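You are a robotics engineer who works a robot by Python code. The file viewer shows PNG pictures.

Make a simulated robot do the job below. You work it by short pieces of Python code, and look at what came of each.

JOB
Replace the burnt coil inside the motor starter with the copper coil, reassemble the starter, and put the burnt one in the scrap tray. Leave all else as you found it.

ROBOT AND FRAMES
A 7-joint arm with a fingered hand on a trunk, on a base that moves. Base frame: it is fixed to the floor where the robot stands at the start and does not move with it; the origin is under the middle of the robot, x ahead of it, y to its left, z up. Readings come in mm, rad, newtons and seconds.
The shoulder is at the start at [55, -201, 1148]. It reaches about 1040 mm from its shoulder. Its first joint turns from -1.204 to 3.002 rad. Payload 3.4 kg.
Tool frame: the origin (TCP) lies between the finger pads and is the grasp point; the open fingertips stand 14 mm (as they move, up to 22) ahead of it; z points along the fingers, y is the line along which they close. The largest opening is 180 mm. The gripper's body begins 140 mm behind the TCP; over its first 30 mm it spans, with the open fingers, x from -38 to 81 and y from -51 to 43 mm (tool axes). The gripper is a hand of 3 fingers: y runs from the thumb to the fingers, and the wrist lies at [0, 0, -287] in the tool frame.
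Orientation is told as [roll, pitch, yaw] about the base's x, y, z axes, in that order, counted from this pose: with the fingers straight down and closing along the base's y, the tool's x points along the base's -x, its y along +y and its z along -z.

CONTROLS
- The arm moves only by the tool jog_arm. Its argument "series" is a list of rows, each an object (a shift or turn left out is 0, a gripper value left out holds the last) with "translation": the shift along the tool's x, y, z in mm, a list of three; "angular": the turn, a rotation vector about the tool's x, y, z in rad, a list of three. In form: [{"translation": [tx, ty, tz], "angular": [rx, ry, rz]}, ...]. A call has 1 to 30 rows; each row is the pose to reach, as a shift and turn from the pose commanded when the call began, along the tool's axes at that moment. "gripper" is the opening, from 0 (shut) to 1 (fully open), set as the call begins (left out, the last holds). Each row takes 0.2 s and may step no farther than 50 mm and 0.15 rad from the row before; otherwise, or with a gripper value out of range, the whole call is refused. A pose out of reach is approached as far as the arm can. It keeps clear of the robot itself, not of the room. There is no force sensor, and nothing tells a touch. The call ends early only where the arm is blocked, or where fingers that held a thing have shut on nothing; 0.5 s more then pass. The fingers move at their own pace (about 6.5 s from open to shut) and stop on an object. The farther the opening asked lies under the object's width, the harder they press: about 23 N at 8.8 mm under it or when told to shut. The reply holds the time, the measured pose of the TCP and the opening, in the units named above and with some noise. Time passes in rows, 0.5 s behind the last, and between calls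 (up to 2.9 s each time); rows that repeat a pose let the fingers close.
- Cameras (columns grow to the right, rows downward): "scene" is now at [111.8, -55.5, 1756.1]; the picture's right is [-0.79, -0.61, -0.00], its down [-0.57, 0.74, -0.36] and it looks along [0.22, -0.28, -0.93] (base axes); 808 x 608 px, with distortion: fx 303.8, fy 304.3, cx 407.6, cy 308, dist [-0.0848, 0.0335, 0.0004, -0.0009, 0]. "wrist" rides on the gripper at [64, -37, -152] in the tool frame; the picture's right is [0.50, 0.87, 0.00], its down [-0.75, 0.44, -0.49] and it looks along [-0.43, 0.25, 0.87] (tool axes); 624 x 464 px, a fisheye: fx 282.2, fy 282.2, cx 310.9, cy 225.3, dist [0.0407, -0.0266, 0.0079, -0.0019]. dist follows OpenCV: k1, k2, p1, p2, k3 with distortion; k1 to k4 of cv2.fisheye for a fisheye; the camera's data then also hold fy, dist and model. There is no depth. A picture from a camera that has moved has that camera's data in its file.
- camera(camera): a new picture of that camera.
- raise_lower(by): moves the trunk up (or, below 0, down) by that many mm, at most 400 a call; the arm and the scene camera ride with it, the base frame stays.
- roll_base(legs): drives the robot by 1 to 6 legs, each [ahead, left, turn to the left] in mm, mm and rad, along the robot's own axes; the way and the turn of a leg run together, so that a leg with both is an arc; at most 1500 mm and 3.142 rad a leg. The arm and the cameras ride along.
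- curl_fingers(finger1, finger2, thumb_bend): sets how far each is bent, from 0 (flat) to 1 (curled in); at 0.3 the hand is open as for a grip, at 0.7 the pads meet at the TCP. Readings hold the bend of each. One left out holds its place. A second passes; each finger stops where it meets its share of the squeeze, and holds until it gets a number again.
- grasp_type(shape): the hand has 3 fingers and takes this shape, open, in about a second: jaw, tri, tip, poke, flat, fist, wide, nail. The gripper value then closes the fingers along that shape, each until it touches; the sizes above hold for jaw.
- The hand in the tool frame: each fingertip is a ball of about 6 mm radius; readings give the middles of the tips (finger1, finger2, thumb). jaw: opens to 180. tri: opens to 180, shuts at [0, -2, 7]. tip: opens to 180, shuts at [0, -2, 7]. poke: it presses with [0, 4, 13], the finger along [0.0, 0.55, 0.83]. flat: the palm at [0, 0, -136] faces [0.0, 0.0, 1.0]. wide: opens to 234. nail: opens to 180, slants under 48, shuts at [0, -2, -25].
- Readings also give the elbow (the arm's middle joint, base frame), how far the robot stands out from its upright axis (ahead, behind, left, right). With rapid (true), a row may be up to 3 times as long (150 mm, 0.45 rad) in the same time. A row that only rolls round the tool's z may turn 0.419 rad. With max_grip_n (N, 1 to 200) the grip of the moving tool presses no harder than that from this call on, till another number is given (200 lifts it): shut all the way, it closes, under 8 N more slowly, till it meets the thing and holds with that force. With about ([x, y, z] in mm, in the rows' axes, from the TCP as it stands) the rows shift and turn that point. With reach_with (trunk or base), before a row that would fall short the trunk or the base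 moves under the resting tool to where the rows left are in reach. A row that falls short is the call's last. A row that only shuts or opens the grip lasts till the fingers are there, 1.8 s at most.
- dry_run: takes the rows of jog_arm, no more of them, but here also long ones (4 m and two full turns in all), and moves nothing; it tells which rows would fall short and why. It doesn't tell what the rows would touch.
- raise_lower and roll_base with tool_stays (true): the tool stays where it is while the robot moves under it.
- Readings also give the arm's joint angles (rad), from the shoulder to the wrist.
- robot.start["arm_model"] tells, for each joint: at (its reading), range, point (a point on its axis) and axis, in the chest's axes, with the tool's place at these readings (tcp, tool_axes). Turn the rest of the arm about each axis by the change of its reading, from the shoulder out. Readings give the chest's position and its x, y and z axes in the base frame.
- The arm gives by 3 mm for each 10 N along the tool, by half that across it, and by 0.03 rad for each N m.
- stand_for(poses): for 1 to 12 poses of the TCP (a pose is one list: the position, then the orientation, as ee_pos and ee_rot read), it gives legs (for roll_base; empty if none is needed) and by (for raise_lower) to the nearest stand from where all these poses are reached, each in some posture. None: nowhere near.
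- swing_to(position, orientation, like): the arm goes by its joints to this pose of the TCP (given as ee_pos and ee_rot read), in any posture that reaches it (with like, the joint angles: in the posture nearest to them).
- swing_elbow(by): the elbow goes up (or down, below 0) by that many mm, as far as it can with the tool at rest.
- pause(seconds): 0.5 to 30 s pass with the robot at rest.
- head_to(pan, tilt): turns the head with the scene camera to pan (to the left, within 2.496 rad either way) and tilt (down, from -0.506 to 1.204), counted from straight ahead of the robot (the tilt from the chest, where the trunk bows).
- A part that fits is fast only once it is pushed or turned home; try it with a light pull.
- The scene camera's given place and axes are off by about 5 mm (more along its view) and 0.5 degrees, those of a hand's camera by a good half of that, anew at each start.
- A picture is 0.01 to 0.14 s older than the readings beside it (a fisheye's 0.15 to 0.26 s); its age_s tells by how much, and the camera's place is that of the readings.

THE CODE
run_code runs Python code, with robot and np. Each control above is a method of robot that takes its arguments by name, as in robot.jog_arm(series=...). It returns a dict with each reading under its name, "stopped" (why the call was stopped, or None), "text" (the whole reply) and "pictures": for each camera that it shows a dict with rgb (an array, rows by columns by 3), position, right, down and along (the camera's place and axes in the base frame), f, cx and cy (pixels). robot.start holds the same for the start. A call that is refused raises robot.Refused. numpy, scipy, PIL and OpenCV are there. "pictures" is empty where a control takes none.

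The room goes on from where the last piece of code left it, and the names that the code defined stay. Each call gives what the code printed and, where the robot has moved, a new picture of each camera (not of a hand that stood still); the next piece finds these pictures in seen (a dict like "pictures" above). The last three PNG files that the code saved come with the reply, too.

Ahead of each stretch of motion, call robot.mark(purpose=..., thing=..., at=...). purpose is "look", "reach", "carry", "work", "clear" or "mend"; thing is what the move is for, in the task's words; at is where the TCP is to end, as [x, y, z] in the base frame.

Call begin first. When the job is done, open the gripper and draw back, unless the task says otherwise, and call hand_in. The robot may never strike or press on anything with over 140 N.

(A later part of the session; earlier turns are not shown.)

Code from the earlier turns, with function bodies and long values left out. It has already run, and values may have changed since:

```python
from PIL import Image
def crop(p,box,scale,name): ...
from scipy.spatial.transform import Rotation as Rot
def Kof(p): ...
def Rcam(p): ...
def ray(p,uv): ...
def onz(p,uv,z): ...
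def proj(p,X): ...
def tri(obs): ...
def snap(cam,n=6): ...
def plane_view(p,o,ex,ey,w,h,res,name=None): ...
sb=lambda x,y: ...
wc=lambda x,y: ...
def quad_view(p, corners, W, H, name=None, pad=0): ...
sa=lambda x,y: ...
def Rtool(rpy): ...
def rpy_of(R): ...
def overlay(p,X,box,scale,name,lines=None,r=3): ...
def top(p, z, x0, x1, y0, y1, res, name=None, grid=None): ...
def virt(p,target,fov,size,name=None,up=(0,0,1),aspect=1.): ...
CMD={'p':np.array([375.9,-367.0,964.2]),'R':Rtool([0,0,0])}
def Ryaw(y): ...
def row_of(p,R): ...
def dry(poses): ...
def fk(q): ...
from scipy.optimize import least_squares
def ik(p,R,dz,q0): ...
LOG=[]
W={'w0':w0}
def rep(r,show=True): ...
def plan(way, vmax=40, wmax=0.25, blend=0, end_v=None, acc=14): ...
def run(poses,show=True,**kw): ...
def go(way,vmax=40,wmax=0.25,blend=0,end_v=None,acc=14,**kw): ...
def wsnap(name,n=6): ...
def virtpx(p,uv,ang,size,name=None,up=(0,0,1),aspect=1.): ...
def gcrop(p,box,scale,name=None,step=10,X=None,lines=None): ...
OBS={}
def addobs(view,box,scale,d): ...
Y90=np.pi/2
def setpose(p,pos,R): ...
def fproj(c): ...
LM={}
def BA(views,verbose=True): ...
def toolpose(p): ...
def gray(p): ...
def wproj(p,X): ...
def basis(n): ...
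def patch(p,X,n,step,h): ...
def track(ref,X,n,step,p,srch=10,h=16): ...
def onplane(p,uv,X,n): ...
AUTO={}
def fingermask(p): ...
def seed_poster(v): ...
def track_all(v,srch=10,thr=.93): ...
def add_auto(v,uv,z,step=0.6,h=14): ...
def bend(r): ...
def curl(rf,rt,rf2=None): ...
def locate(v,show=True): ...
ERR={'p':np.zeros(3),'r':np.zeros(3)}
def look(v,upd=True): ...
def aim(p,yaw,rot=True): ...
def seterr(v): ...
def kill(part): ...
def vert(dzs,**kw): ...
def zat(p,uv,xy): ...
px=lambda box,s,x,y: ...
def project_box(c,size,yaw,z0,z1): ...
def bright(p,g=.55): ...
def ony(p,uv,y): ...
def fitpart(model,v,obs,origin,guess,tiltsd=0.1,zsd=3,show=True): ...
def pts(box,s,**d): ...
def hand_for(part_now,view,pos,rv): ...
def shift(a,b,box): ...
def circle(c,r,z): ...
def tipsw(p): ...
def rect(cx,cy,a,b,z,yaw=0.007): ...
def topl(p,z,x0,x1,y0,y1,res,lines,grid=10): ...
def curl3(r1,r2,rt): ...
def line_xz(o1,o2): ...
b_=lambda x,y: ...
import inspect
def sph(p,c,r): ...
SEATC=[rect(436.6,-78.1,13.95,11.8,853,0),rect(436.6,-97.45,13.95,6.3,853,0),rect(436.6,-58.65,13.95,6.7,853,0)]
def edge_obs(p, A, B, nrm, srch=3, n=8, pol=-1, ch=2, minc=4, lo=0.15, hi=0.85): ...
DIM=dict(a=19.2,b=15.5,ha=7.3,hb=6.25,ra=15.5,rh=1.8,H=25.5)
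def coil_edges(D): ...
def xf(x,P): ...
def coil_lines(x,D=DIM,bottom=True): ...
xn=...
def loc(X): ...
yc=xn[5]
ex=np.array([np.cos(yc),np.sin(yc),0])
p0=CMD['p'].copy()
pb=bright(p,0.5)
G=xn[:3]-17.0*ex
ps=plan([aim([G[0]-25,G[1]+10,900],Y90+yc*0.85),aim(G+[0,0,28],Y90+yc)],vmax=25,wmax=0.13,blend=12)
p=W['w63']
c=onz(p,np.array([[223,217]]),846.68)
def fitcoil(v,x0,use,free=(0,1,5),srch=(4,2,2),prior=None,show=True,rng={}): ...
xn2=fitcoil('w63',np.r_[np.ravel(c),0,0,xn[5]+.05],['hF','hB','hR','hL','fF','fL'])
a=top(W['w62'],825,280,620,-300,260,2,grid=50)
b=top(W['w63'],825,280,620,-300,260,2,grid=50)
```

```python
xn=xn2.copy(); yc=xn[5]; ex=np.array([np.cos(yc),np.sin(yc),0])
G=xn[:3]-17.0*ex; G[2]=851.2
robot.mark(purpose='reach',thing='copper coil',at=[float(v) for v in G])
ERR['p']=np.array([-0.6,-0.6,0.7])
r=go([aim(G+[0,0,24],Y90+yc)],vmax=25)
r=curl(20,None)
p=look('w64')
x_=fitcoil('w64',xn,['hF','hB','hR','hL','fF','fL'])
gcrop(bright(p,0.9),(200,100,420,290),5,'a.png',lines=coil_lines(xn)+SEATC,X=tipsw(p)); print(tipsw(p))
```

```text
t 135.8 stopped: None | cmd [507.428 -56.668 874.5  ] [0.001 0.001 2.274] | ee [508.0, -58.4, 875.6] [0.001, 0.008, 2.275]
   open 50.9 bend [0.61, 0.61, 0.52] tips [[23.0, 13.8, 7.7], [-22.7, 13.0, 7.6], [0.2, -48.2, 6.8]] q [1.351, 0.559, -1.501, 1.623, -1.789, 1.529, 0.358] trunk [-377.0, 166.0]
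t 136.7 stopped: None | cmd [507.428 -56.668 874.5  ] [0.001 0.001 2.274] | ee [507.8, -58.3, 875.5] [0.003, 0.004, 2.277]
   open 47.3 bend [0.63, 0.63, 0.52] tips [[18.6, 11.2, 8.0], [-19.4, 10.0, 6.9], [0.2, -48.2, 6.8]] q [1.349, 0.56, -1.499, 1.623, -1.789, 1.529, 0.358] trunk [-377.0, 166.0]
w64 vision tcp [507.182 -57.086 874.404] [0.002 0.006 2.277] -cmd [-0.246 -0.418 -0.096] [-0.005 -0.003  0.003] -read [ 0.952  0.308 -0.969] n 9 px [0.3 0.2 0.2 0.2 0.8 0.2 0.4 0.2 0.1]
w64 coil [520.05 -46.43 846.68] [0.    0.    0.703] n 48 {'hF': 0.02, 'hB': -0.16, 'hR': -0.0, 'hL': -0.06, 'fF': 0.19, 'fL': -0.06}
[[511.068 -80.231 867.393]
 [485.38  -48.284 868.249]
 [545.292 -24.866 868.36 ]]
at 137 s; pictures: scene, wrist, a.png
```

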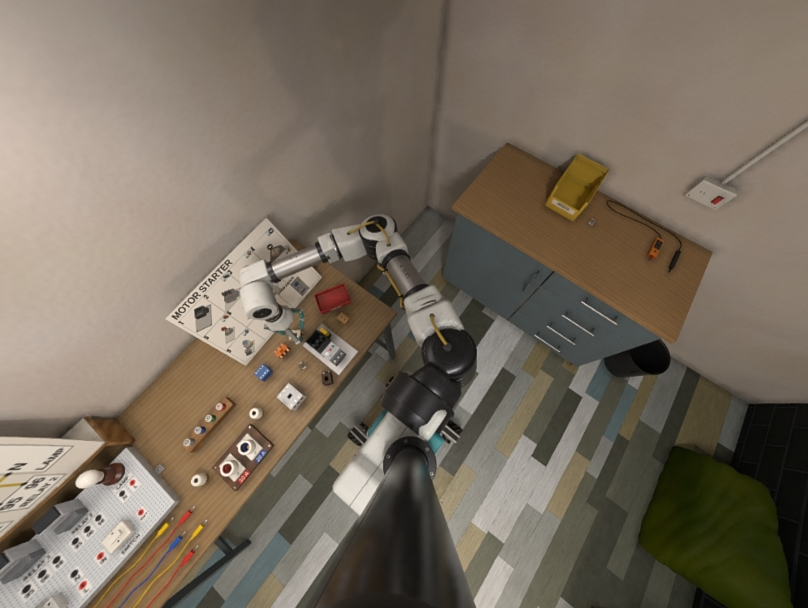

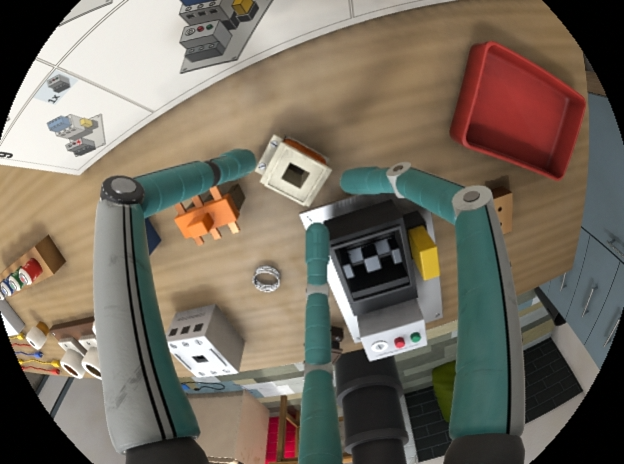

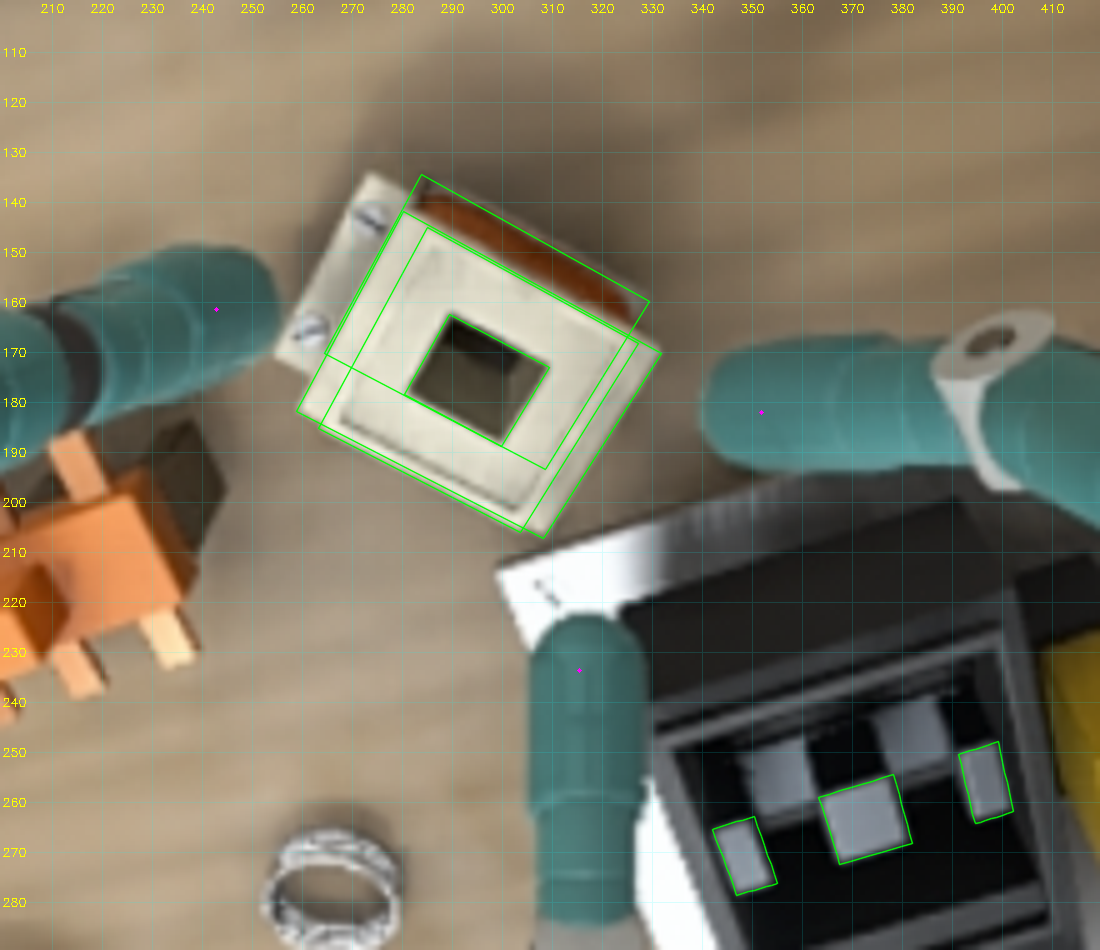

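```python
xn[:2]=[519.95,-46.35]
G=xn[:3]-17.0*ex; G[2]=851.2
ERR['r']=ERR['r']*0.6; ERR['p'][2]=0.3
ps=plan([aim(G,Y90+yc)],vmax=12,end_v=5)
r=run(ps+[ps[-1]])
p=look('w65')
x_=fitcoil('w65',xn,['hF','hB','hR','hL','fL'])
t,Rt=toolpose(p); print('coil in tool',Rt.T@(x_[:3]-t))
gcrop(bright(p,0.9),(200,100,420,290),5,'a.png',lines=coil_lines(x_)+SEATC,X=tipsw(p)); print([loc(q) for q in tipsw(p)])
```

```text
t 137.9 stopped: None | cmd [507.215 -56.909 850.9  ] [-0.001 -0.003  2.271] | ee [506.7, -58.0, 852.8] [-0.004, -0.004, 2.273]
   open 47.3 bend [0.63, 0.63, 0.52] tips [[18.6, 11.2, 8.0], [-19.4, 10.0, 6.9], [0.2, -48.2, 6.8]] q [1.316, 0.562, -1.51, 1.609, -1.812, 1.487, 0.344] trunk [-377.0, 166.0]
w65 vision tcp [507.077 -56.694 853.386] [-0.006 -0.006  2.277] -cmd [-0.138  0.215  2.486] [ 0.005 -0.002  0.006] -read [1.181 1.114 0.867] n 6 px [0.2 0.2 0.1 0.5 0.1 0.1]
w65 coil [519.98 -46.44 846.68] [0.    0.    0.703] n 40 {'hF': -0.06, 'hB': -0.06, 'hR': 0.02, 'hL': 0.03, 'fL': -0.0}
coil in tool [  0.602 -16.431   6.794]
[array([-28.451, -19.674,  -0.631]), array([-27.411,  21.293,   0.716]), array([33.439,  0.435,  1.032])]
at 138 s; pictures: scene, wrist, a.png
```

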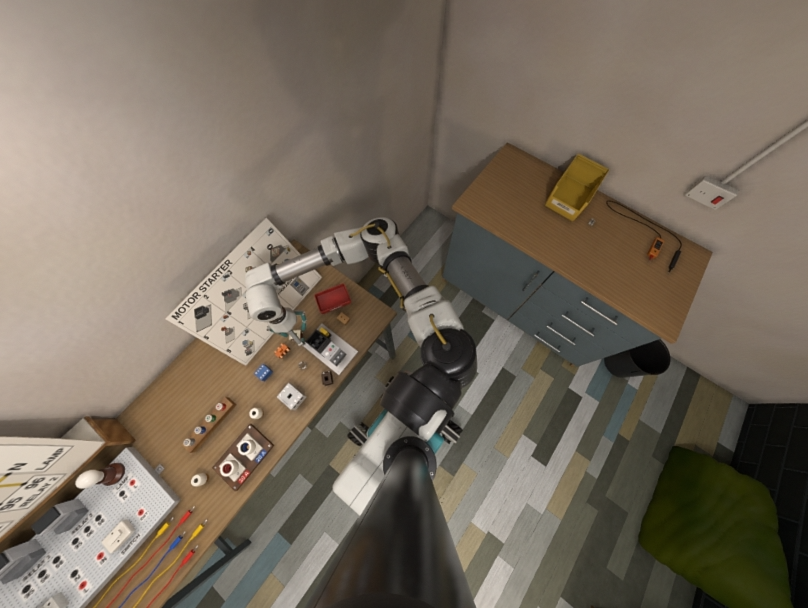

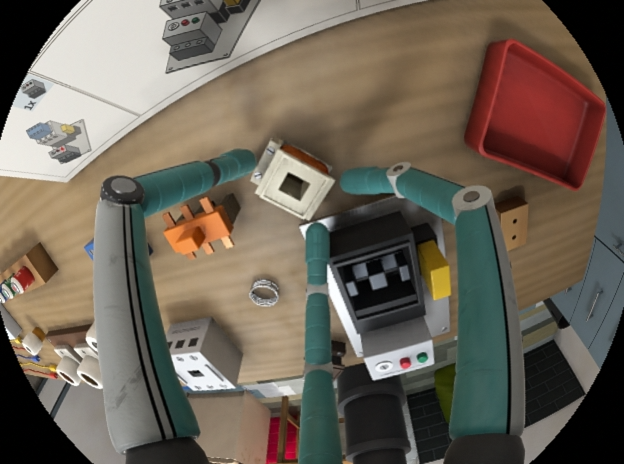

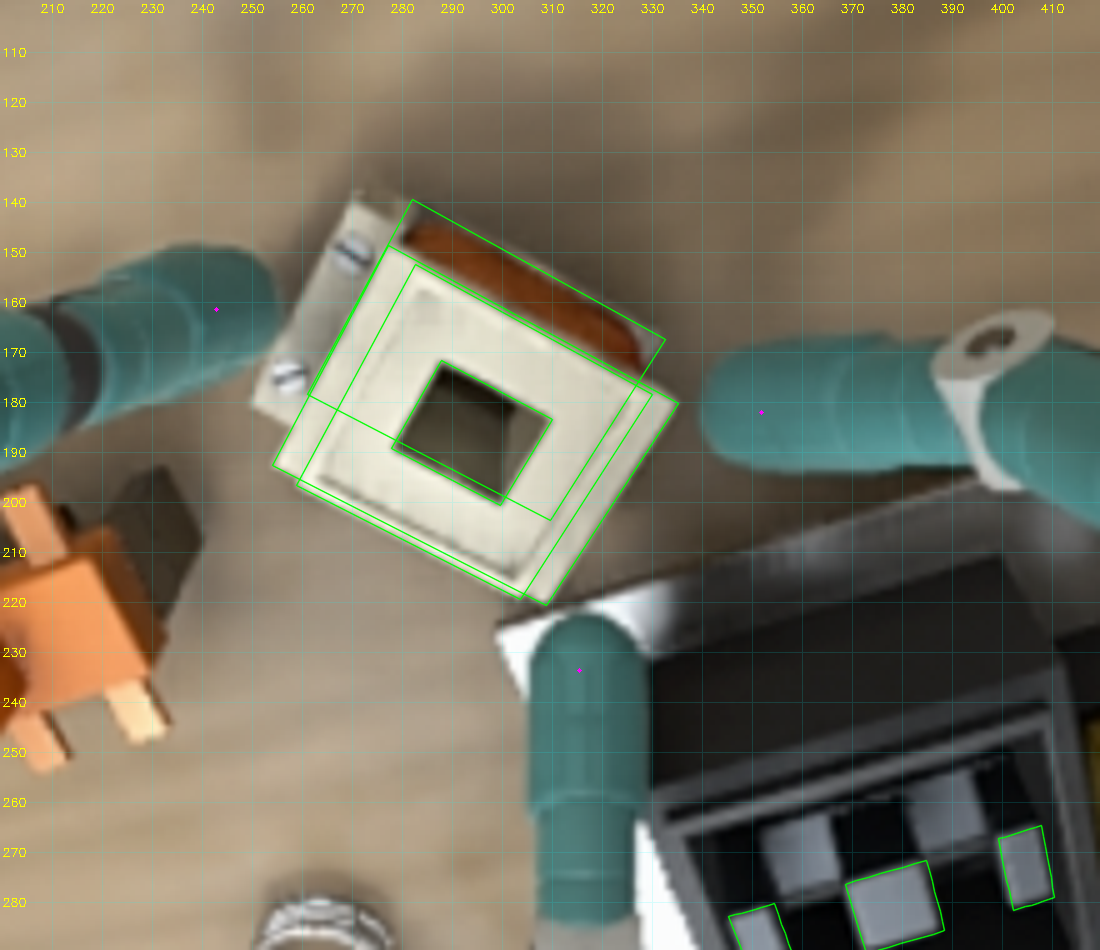

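```python
ey=np.array([-ex[1],ex[0],0])
q=CMD['p']-0.4*ey-0.3*ex+[0,0,-1.8]
r=run([(q,CMD['R'])])
p=look('w66',upd=False)
x_=fitcoil('w66',xn,['hF','hB','hR','hL','fL'])
x3=fitcoil('w66',xn,['hF','hB','hR','hL','fL','fF','fR'],free=(0,1,2,5))
t,Rt=toolpose(p); print('coil in tool',Rt.T@(x_[:3]-t))
print([loc(q) for q in tipsw(p)])
```

```text
t 138.4 stopped: None | cmd [507.244 -57.408 849.1  ] [-0.001 -0.003  2.271] | ee [507.1, -57.2, 850.4] [-0.004, -0.004, 2.273]
   open 47.3 bend [0.63, 0.63, 0.52] tips [[18.6, 11.2, 8.0], [-19.4, 10.0, 6.9], [0.2, -48.2, 6.8]] q [1.312, 0.562, -1.511, 1.607, -1.813, 1.485, 0.346] trunk [-377.0, 166.0]
w66 vision tcp [506.968 -56.755 851.041] [-0.006 -0.005  2.277] -cmd [-0.275  0.654  1.941] [ 0.005 -0.003  0.006] -read [0.449 0.085 0.664] n 6 px [0.1 0.3 0.1 0.4 0.4 0.2]
w66 coil [520.05 -46.4  846.68] [0.    0.    0.703] n 40 {'hF': -0.04, 'hB': -0.04, 'hR': 0.03, 'hL': 0.01, 'fL': -0.02}
w66 coil [519.94 -46.3  846.33] [0.    0.    0.704] n 56 {'hF': 0.04, 'hB': -0.08, 'hR': 0.07, 'hL': 0.02, 'fL': -0.1, 'fF': 0.13, 'fR': -0.04}
coil in tool [  0.633 -16.648   4.45 ]
[array([-28.559, -19.665,  -2.955]), array([-27.548,  21.304,  -1.649]), array([33.316,  0.487, -1.317])]
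at 138 s; pictures: scene, wrist
```

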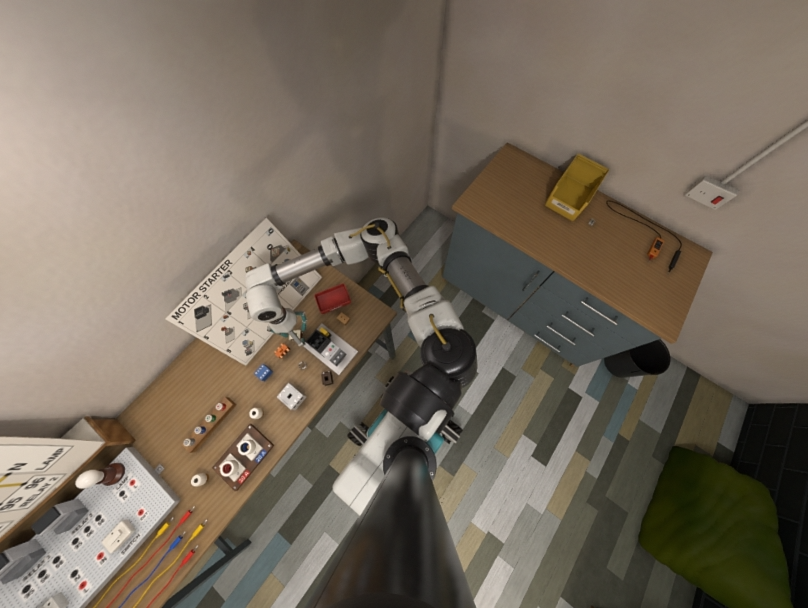

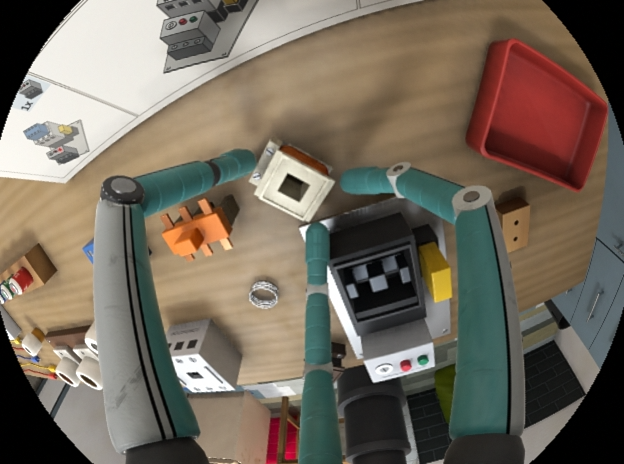

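```python
r=curl(9,32)
p=look('w67',upd=False)
x_=fitcoil('w67',xn,['hF','hB','hR','hL','fL'])
x3=fitcoil('w67',x_,['hF','hB','hR','hL','fL','fR'],free=(0,1,2,5))
t,Rt=toolpose(p); print('coil in tool',Rt.T@(x_[:3]-t))
gcrop(bright(p,0.9),(220,120,370,250),8,'a.png',lines=coil_lines(x_),X=tipsw(p)); print([loc(q) for q in tipsw(p)])
```

```text
t 139.4 stopped: None | cmd [507.244 -57.408 849.1  ] [-0.001 -0.003  2.271] | ee [507.0, -57.1, 850.2] [-0.004, -0.004, 2.273]
   open 30.4 bend [0.67, 0.67, 0.57] tips [[9.3, 8.2, 8.6], [-8.4, 7.7, 7.3], [-0.3, -36.6, 8.1]] q [1.312, 0.562, -1.511, 1.607, -1.813, 1.484, 0.344] trunk [-377.0, 166.0]
w67 vision tcp [506.88  -56.432 849.271] [-0.006 -0.004  2.278] -cmd [-0.364  0.976  0.171] [ 0.004 -0.004  0.007] -read [ 0.473  0.359 -0.911] n 5 px [0.3 0.3 0.1 0.4 0.3]
w67 coil [518.31 -47.67 846.68] [0.    0.    0.703] n 40 {'hF': -0.01, 'hB': -0.01, 'hR': 0.0, 'hL': -0.0, 'fL': -0.01}
w67 coil [518.22 -47.61 846.48] [0.    0.    0.705] n 48 {'hF': -0.0, 'hB': -0.0, 'hR': 0.05, 'hL': -0.01, 'fL': -0.02, 'fR': -0.16}
coil in tool [  0.776 -14.361   2.674]
[array([-25.446, -10.058,  -5.259]), array([-25.06 ,  10.609,  -3.871]), array([21.865,  1.267, -4.429])]
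at 139 s; pictures: scene, wrist, a.png
```

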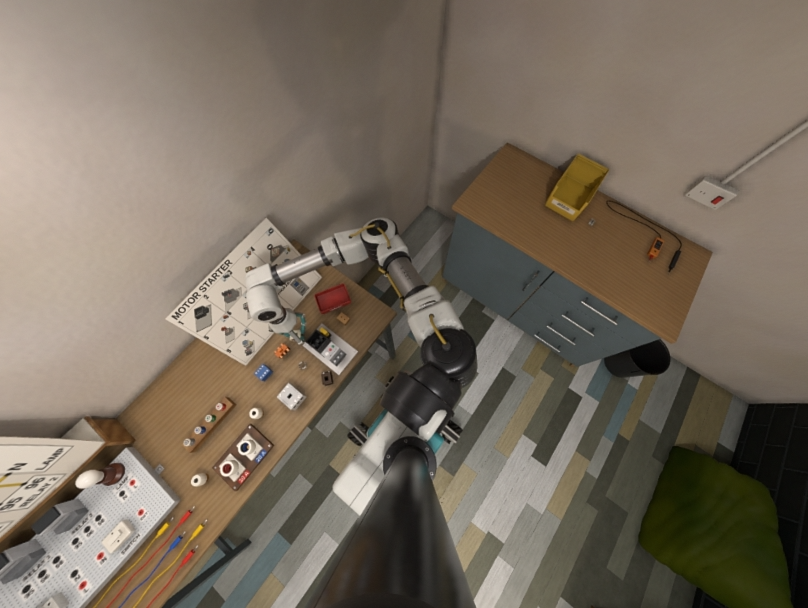

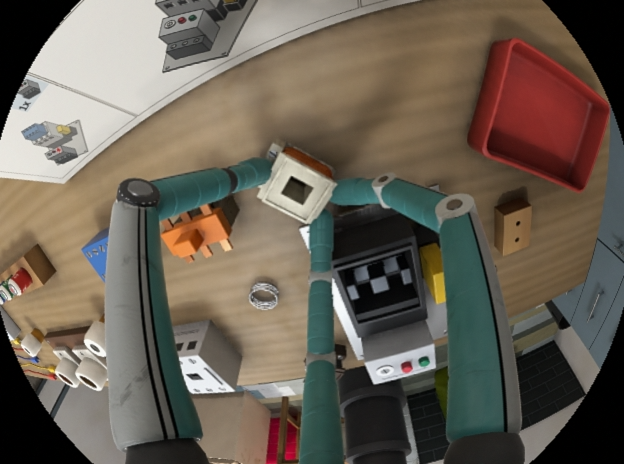

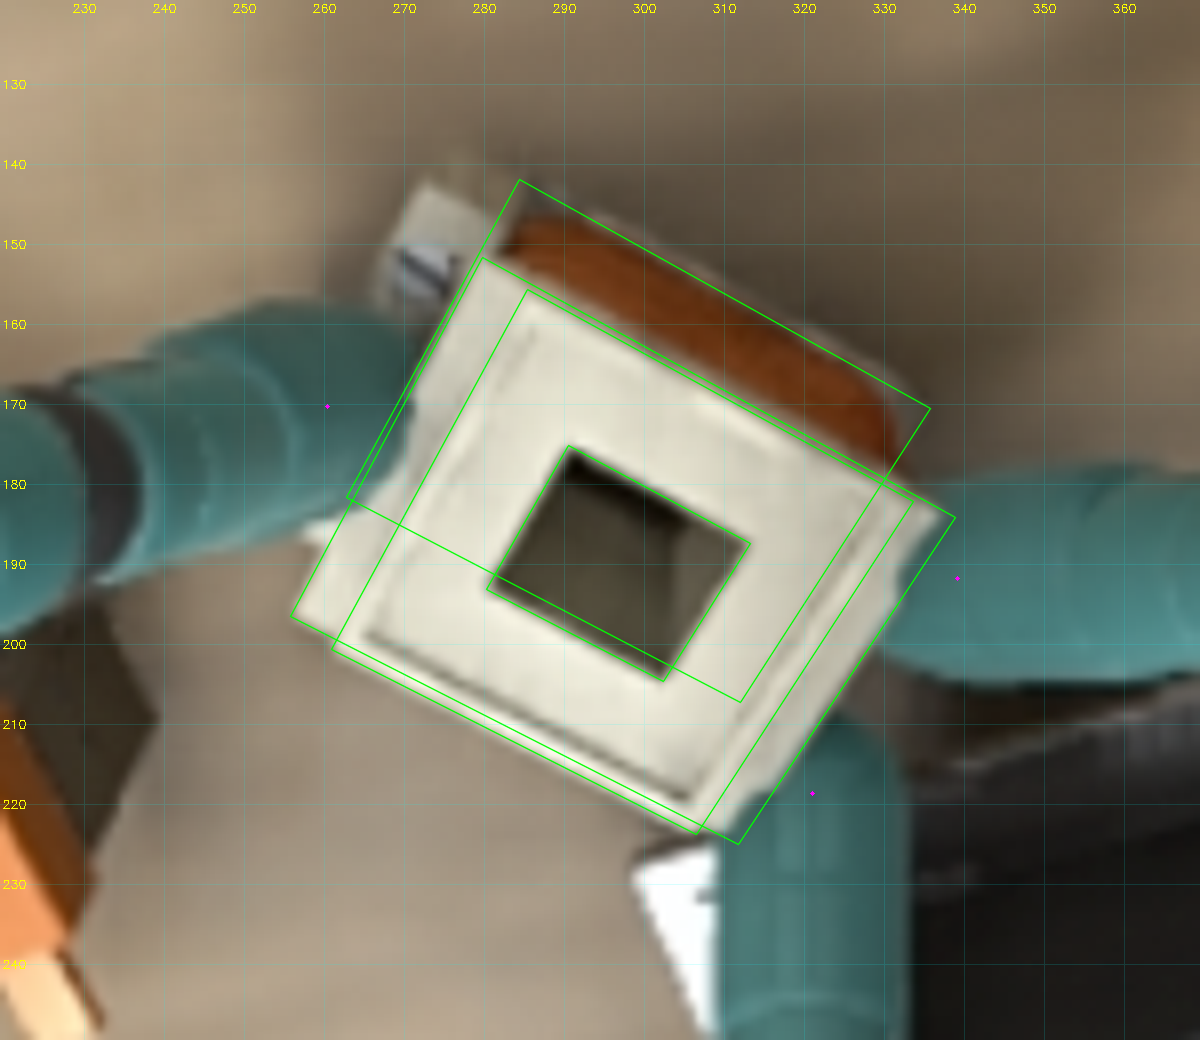

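```python
def core_edges(t,c,yi,yo):
    E={}
    for nm,(y0,y1) in dict(C=(-c,c),R=(-yo,-yi),L=(yi,yo)).items():
        E[nm+'F']=((-t,y0,0),(-t,y1,0),(-1,0,0)); E[nm+'B']=((t,y0,0),(t,y1,0),(1,0,0))
        E[nm+'R']=((-t,y0,0),(t,y0,0),(0,-1,0)); E[nm+'L']=((-t,y1,0),(t,y1,0),(0,1,0))
    return E
z=np.array([436.5,-78.1,853,0,6.7,5.8,16.3,22.4])
for it in range(3):
    O=[]; x=np.r_[z[:3],0,0,z[3]]
    for v in['w62','w64','w65']:
        for k,(A,B,n) in core_edges(*z[4:]).items():
            for t,u,m in edge_obs(W[v],xf(x,A),xf(x,B),xf(x,n)-x[:3],srch=2,ch=None,lo=.25,hi=.75,n=4): O.append((v,k,t,u,m))
    def f(z):
        x=np.r_[z[:3],0,0,z[3]]; E=core_edges(*z[4:])
        return np.array([(wproj(W[v],xf(x,[np.array(E[k][0])*(1-t)+np.array(E[k][1])*t]))[0]-u)@m for v,k,t,u,m in O])
    s=least_squares(f,z,loss='soft_l1',f_scale=.3); z=s.x; print(np.round(z,3),len(O),s.fun.std())
ZC=z.copy()
def core_lines(z=ZC):
    x=np.r_[z[:3],0,0,z[3]]; return [xf(x,[e[0],e[1]]) for e in core_edges(*z[4:]).values()]
xg=x_.copy()
tp,Rh=hand_for(xg,'w67',[ZC[0],ZC[1],893],[0,0,ZC[3]]); print(tp,rpy_of(Rh))
robot.mark(purpose='carry',thing='copper coil',at=[float(tp[0]),float(tp[1]),874.])
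ERR['p']=np.array([-0.4,0.8,0.3]); ERR['r']=np.array([0.001,-0.002,0.003])
p0=CMD['p'].copy()
a1=aim(tp+[25,10,12],Rh)
ps=plan([(p0+[0,0,48],CMD['R']),(a1[0],Rot.from_rotvec([0,0,.15]).as_matrix()@a1[1]),aim(tp,Rh)],vmax=20,wmax=0.11,blend=18,acc=7,end_v=6)
print(len(ps)); print(np.round([q for q,_ in ps]))
r=run(ps+[ps[-1]])
p=look('w68')
t,Rt=toolpose(p); t0,R0=toolpose(W['w67'])
def carried(x,v0,v1):
    t0,R0=toolpose(W[v0]); t,Rt=toolpose(W[v1]); D=Rt@R0.T
    return np.r_[t+D@(x[:3]-t0),(Rot.from_matrix(D)*Rot.from_rotvec(x[3:])).as_rotvec()]
xc=carried(xg,'w67','w68'); print(xc)
gcrop(bright(p,0.7),(220,100,370,250),8,'a.png',lines=coil_lines(xc)+core_lines());
```

```text
[436.29  -77.581 852.274   0.013   6.717   5.508  16.634  22.524] 144 0.20602303940581318
[436.295 -77.58  852.29    0.014   6.71    5.505  16.633  22.515] 144 0.21151328634164362
[436.292 -77.581 852.289   0.014   6.706   5.512  16.636  22.518] 144 0.2096235042425365
[421.905 -77.071 895.591] [-0.006 -0.004  1.588]
12
[[507. -57. 853.]
 [507. -57. 864.]
 [507. -57. 881.]
 [503. -58. 895.]
 [493. -60. 899.]
 [482. -62. 901.]
 [470. -64. 903.]
 [458. -66. 905.]
 [445. -69. 905.]
 [433. -74. 900.]
 [425. -77. 897.]
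 [422. -78. 895.]]
t 142.2 stopped: None | cmd [422.305 -77.871 895.291] [-0.004 -0.003  1.585] | ee [421.4, -76.8, 897.3] [-0.003, -0.006, 1.593]
   open 30.3 bend [0.68, 0.68, 0.57] tips [[9.2, 7.5, 6.2], [-8.3, 7.5, 8.0], [-0.3, -36.6, 8.1]] q [1.319, 0.689, -1.461, 1.936, -1.798, 1.58, 1.213] trunk [-377.0, 166.0]
w68 vision tcp [423.085 -76.67  896.896] [-0.005 -0.003  1.602] -cmd [0.78  1.201 1.605] [ 0.    -0.001  0.016] -read [0.955 0.035 0.045] n 19 px [0.1 0.  0.1 0.1 0.1 0.1 0.1 0.2 0.2 0.1 0.2 0.1 1.1 0.2 0.1 0.2 0.1 0.5 0.3]
[437.476 -76.991 894.291  -0.001   0.001   0.027]
at 142 s; pictures: scene, wrist, a.png
```

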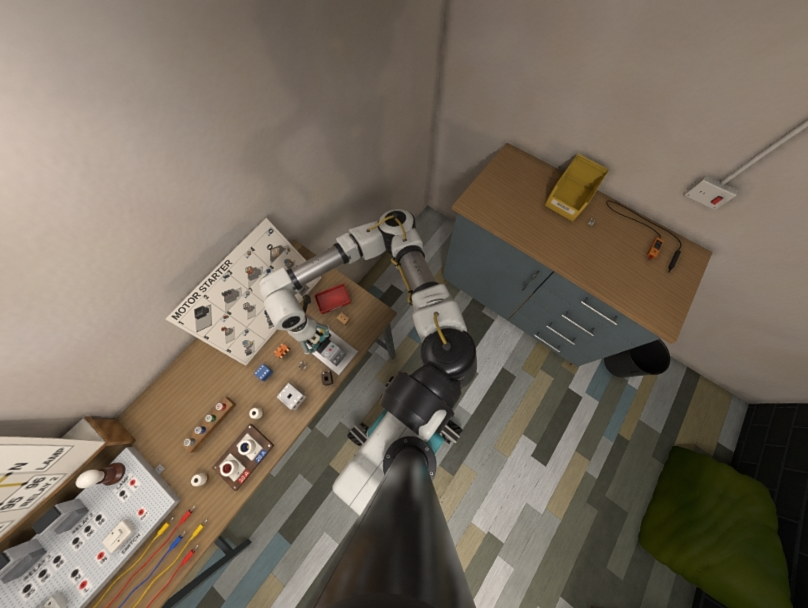

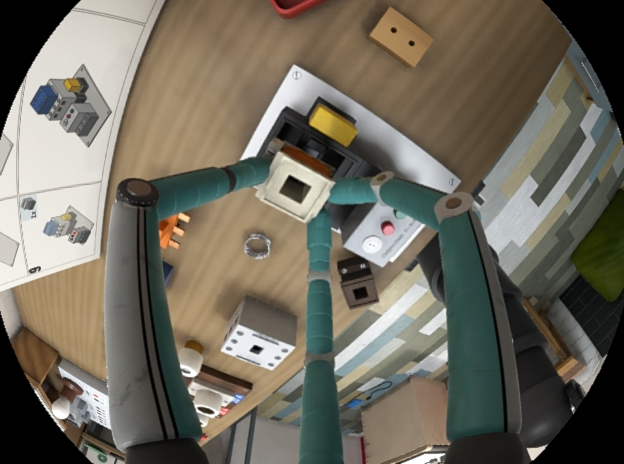

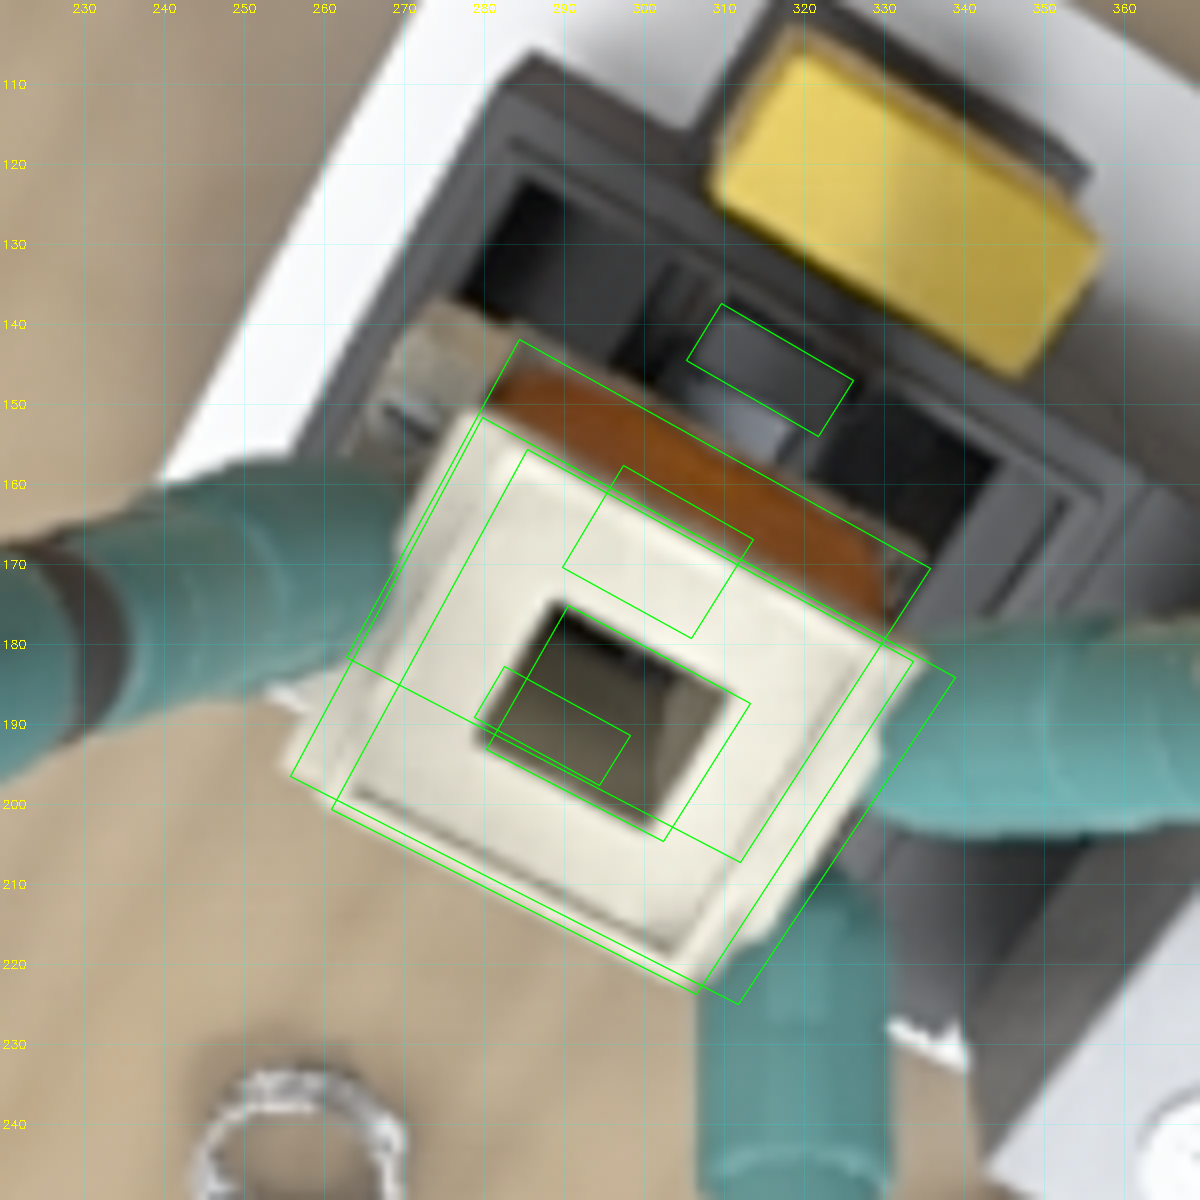

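```python
W['w68']['rgb']=snap('wrist',16)['rgb']
B=(245,132,345,230)
ims=[gcrop(bright(W[v],.6),B,8) for v in('w66','w68')]
Image.fromarray(np.hstack(ims)).save('a.png')
def cop(p):
    q=dict(p); f=p['rgb'].astype(float); m=np.clip((f[...,0]-f[...,2])/(f.sum(2)+20)*500,0,255).astype(np.uint8); q['rgb']=np.dstack([m]*3); return q
ims=[gcrop(cop(W[v]),B,8) for v in('w66','w68')]
Image.fromarray(np.hstack(ims)).save('b.png')
locate('w68');
```

```text
w68 vision tcp [423.079 -76.685 896.913] [-0.001  0.    -0.676] -cmd [0.774 1.186 1.621] [ 0.    -0.001  0.016] -read [0.949 0.02  0.061] n 20 px [0.1 0.  0.1 0.1 0.1 0.1 0.2 0.2 0.2 0.1 0.1 0.2 0.1 1.1 0.1 0.1 0.2 0.1 0.5 0.3]
at 142 s; pictures: a.png, b.png
```

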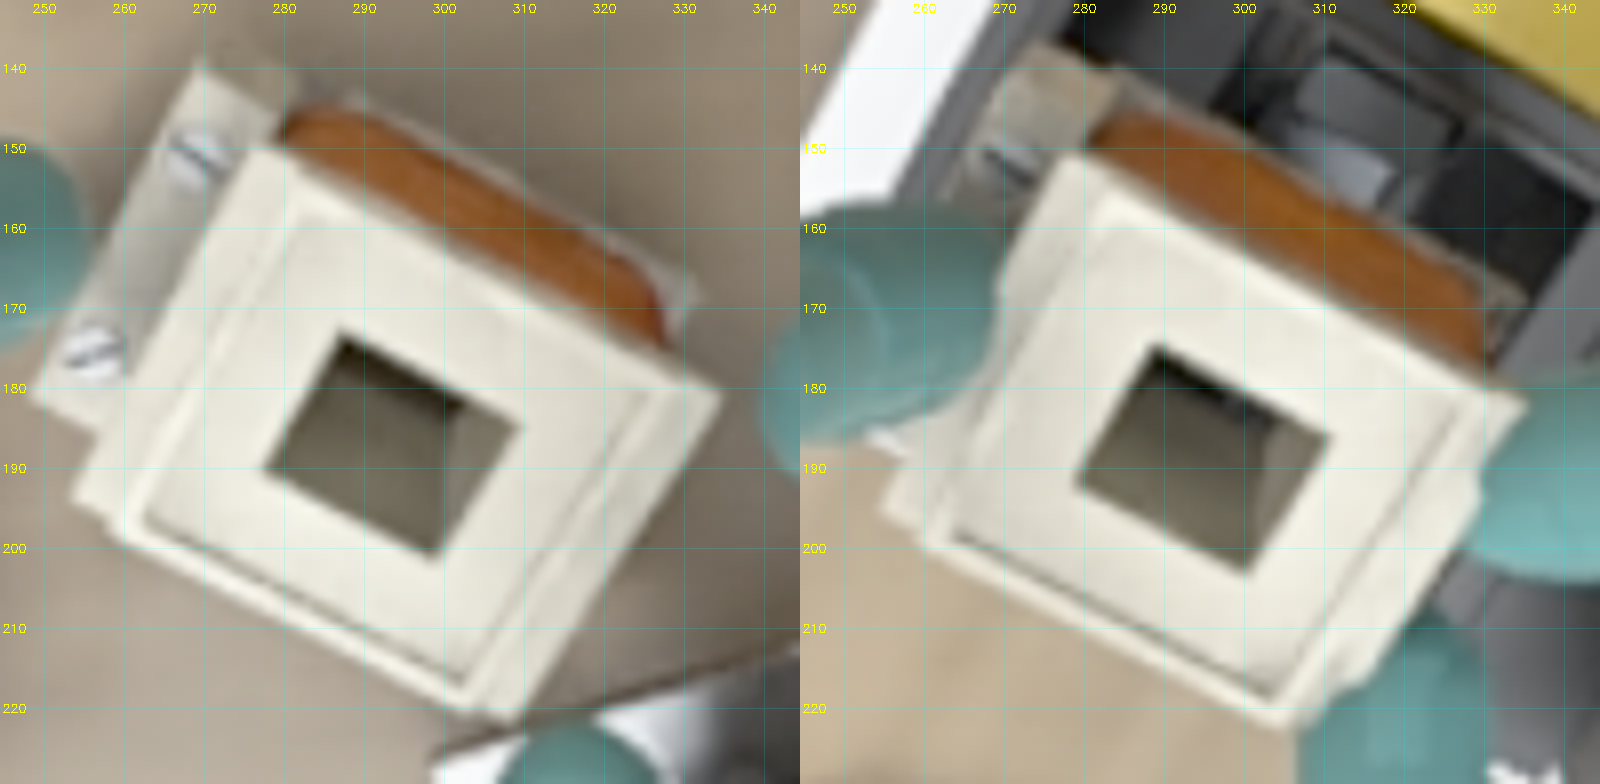

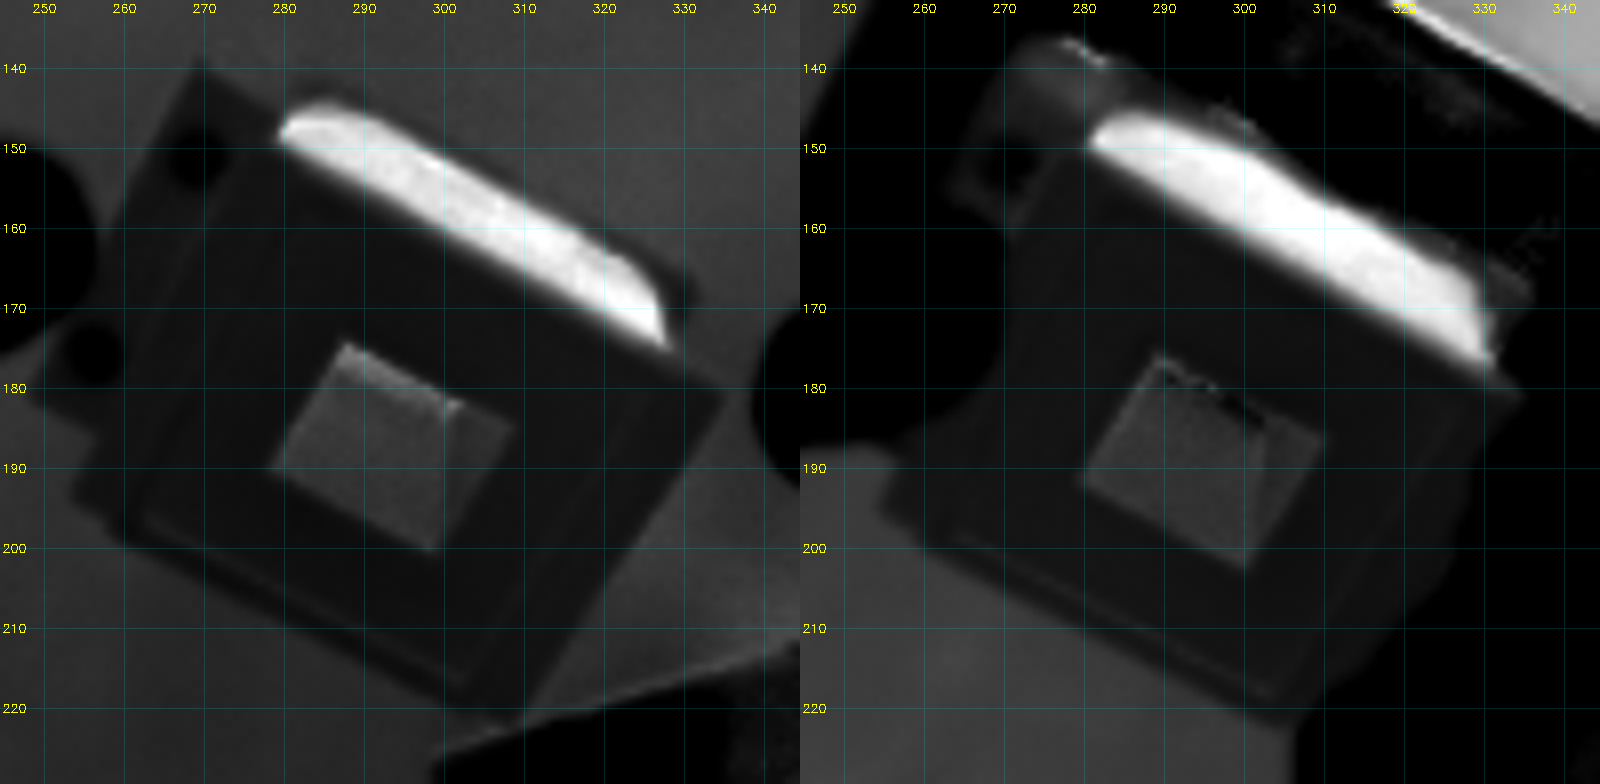

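```python
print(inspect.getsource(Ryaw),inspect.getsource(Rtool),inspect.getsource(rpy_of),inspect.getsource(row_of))
R0=np.diag([-1.,1,-1]); print(rpy_of(CMD['R']),Ryaw(0))
import types,dis
def gl(c):
    s={i.argval for i in dis.get_instructions(c) if i.opname=='LOAD_GLOBAL'}
    for k in c.co_consts:
        if isinstance(k,types.CodeType): s|=gl(k)
    return s
use={}
for n_,f_ in list(globals().items()):
    if isinstance(f_,types.FunctionType) and f_.__globals__ is globals():
        for g_ in gl(f_.__code__):
            if g_ in globals() and not callable(globals()[g_]) and not isinstance(globals()[g_],types.ModuleType): use.setdefault(g_,[]).append(n_)
print(use)
```

```text
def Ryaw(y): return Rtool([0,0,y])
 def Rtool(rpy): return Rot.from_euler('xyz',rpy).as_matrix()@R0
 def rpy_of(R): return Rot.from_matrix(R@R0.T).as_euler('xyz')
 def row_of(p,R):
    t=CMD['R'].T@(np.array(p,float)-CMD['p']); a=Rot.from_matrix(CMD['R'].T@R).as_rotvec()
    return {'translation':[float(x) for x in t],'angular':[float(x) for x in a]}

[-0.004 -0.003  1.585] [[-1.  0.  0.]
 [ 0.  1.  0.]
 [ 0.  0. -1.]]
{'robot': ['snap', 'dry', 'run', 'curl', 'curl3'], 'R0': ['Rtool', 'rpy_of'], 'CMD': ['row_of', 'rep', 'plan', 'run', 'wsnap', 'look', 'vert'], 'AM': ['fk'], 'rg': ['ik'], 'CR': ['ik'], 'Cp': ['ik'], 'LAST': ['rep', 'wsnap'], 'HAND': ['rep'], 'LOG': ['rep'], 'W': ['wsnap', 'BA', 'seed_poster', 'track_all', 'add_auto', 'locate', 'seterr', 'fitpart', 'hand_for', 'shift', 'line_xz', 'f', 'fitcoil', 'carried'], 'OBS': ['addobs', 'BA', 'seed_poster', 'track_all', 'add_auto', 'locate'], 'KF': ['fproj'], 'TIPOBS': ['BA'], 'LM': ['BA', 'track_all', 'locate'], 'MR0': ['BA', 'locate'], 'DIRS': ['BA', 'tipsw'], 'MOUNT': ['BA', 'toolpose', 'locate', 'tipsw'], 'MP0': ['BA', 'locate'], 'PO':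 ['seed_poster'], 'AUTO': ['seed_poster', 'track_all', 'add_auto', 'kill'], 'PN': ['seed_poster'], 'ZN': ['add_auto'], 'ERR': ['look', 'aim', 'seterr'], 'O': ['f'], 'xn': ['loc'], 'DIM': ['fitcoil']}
at 142 s; pictures: none, as the robot has not moved
```

```python
_ce=coil_edges
def coil_edges(D):
    E=_ce(D); a,b,ha,hb=D['a'],D['b'],D['ha'],D['hb']
    E['iL']=((-ha,hb,-27),(ha,hb,-27),(0,-1,0))
    E['iV']=((-ha,hb,0),(-ha,hb,-27),(1,0,0))
    return E
def fitcoil(v,x0,use,free=(0,1,5),srch=(4,2,2),prior=None,show=True,rng={},bias={}):
    p=W[v]; x=np.array(x0,float); E=coil_edges(DIM); free=list(free)
    for sr in srch:
        O=[]
        for k in use:
            A,B,n=E[k]; lo,hi=rng.get(k,(.15,.85))
            for t,u,m in edge_obs(p,xf(x,A),xf(x,B),xf(x,n)-x[:3],srch=sr,lo=lo,hi=hi,ch=None if k[0]=='i' else 2,minc=1.5 if k[0]=='i' else 4): O.append((k,np.array(A)*(1-t)+np.array(B)*t,u,m))
        P=np.array([o[1] for o in O]);U=np.array([o[2] for o in O]);M=np.array([o[3] for o in O]); bs=np.array([bias.get(o[0],0) for o in O])
        def f(z):
            y=x.copy(); y[free]=z; e=(((wproj(p,xf(y,P))-U)*M).sum(1)-bs)/.3
            return e if prior is None else np.r_[e,((y-x0)/prior)[free]]
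        s=least_squares(f,x[free],loss='soft_l1'); x[free]=s.x
    res={k:round(float(np.mean([s.fun[i]*.3 for i,o in enumerate(O) if o[0]==k] or [np.nan])),2) for k in use}
    fitcoil.res=res
    if show: print(v,'coil',np.round(x[:3],2),np.round(Rot.from_rotvec(x[3:]).as_euler('xyz'),4),'bottom',np.round(xf(x,(0,0,-27)),2),'n',len(O),res)
    return x
USE=['hF','hB','hR','hL','fL','fR','iL','iV']
RNG={'iV':(.4,.9),'iL':(.15,.7),'fL':(.1,.8)}
x66=fitcoil('w66',xn,['hF','hB','hR','hL','fL'])
fitcoil('w66',x66,USE,rng=RNG); BIAS=dict(fitcoil.res)
fitcoil('w67',xg,USE,rng=RNG,free=range(6),bias=BIAS,prior=np.array([3,3,1,.1,.1,.1]))
x68=fitcoil('w68',xc+[1.2,0,0,0,0,0],USE,rng=RNG,free=range(6),bias=BIAS,prior=np.array([3,3,1,.1,.1,.1]))
def coil_all(x):
    E=coil_edges(DIM); return coil_lines(x)+[xf(x,E[k][:2]) for k in('iL','iV')]+[xf(x,[(19.2,-15,-11.75),(25.1,-15,-11.75),(25.1,15,-11.75),(19.2,15,-11.75)]),xf(x,[(25.1,-15,-11.75),(25.1,-15,-27),(19.2,-15,-27)])]
ims=[gcrop(bright(W[v],.6),(245,132,345,230),8,lines=coil_all(x)) for v,x in(('w66',x66),('w68',x68))]
Image.fromarray(np.hstack(ims)).save('a.png')
```

```text
w66 coil [520.05 -46.4  846.68] [0.    0.    0.703] bottom [520.05 -46.4  819.68] n 40 {'hF': -0.04, 'hB': -0.04, 'hR': 0.03, 'hL': 0.01, 'fL': -0.02}
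w66 coil [520.07 -46.42 846.68] [0.    0.    0.704] bottom [520.07 -46.42 819.68] n 62 {'hF': -0.02, 'hB': -0.08, 'hR': 0.0, 'hL': 0.06, 'fL': -0.09, 'fR': 0.07, 'iL': -0.46, 'iV': -0.09}
w67 coil [518.48 -47.76 847.11] [-0.012  0.005  0.707] bottom [518.59 -48.11 820.12] n 63 {'hF': 0.01, 'hB': 0.03, 'hR': 0.0, 'hL': -0.0, 'fL': -0.01, 'fR': -0.2, 'iL': 0.01, 'iV': 0.03}
w68 coil [438.86 -77.15 894.66] [-0.014  0.014  0.027] bottom [438.49 -77.54 867.67] n 62 {'hF': -0.03, 'hB': -0.03, 'hR': -0.05, 'hL': 0.01, 'fL': -0.01, 'fR': -0.05, 'iL': 0.02, 'iV': -0.01}
at 142 s; pictures: a.png
```

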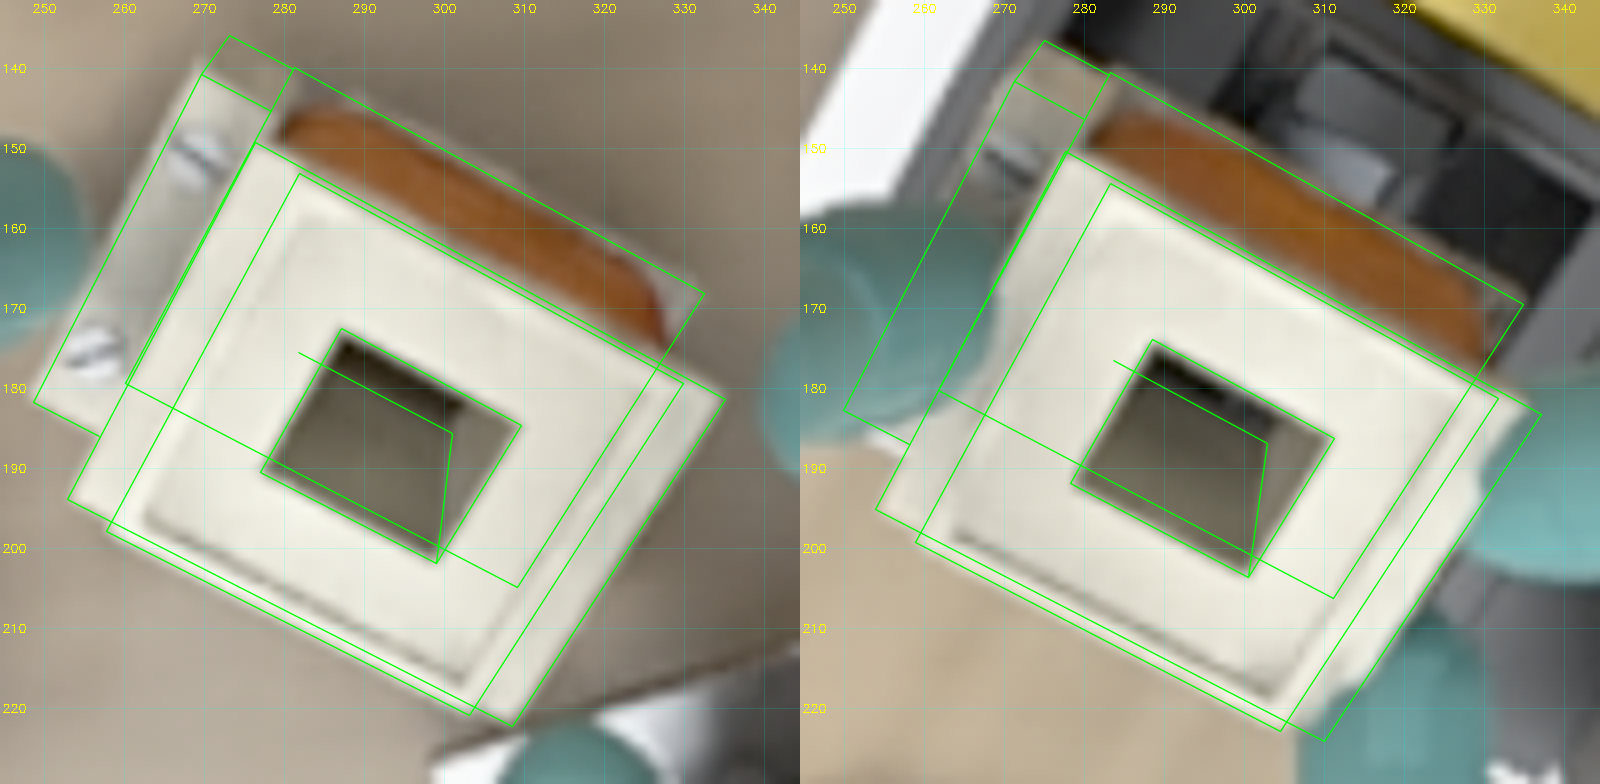

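```python
ERR['p']=np.array([-0.3,0.9,0.8]); ERR['r']=np.array([0.0,-0.002,0.006])
tp,Rh=hand_for(x68,'w68',[ZC[0]+0.15,ZC[1]+0.15,882.8],[-0.006,0.006,0.012]); print(tp,rpy_of(Rh))
ps=plan([aim(tp,Rh)],vmax=7,acc=6,end_v=3)
r=run(ps+[ps[-1]])
p=look('w69')
PR=np.array([3,3,1,.1,.1,.1])
x69=fitcoil('w69',carried(x68,'w68','w69'),USE,rng=RNG,free=range(6),bias=BIAS,prior=PR)
gcrop(bright(p,0.6),(235,110,365,240),9,'a.png',lines=coil_all(x69)+core_lines()[4:8]);
```

```text
[420.65  -76.75  884.929] [-0.013 -0.011  1.587]
t 143.3 stopped: None | cmd [420.95  -77.65  884.129] [-0.011 -0.011  1.581] | ee [421.2, -77.9, 886.0] [-0.006, -0.011, 1.582]
   open 30.3 bend [0.68, 0.68, 0.57] tips [[9.2, 7.5, 6.2], [-8.3, 7.5, 8.0], [-0.3, -36.6, 8.1]] q [1.3, 0.696, -1.47, 1.941, -1.82, 1.56, 1.222] trunk [-377.0, 166.0]
w69 vision tcp [420.208 -77.529 886.147] [-0.009 -0.01   1.584] -cmd [-0.743  0.12   2.018] [-0.001  0.002  0.003] -read [-0.463  0.622  0.465] n 18 px [0.  0.1 0.  0.1 0.1 0.1 0.1 0.1 0.3 0.1 0.1 1.2 0.1 0.1 0.1 0.6 0.3 0.5]
w69 coil [436.2  -78.87 885.51] [-0.035 -0.003  0.007] bottom [436.27 -79.82 858.53] n 63 {'hF': -0.15, 'hB': -0.14, 'hR': -0.03, 'hL': 0.07, 'fL': -0.06, 'fR': -0.11, 'iL': -0.05, 'iV': -0.01}
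at 143 s; pictures: scene, wrist, a.png
```

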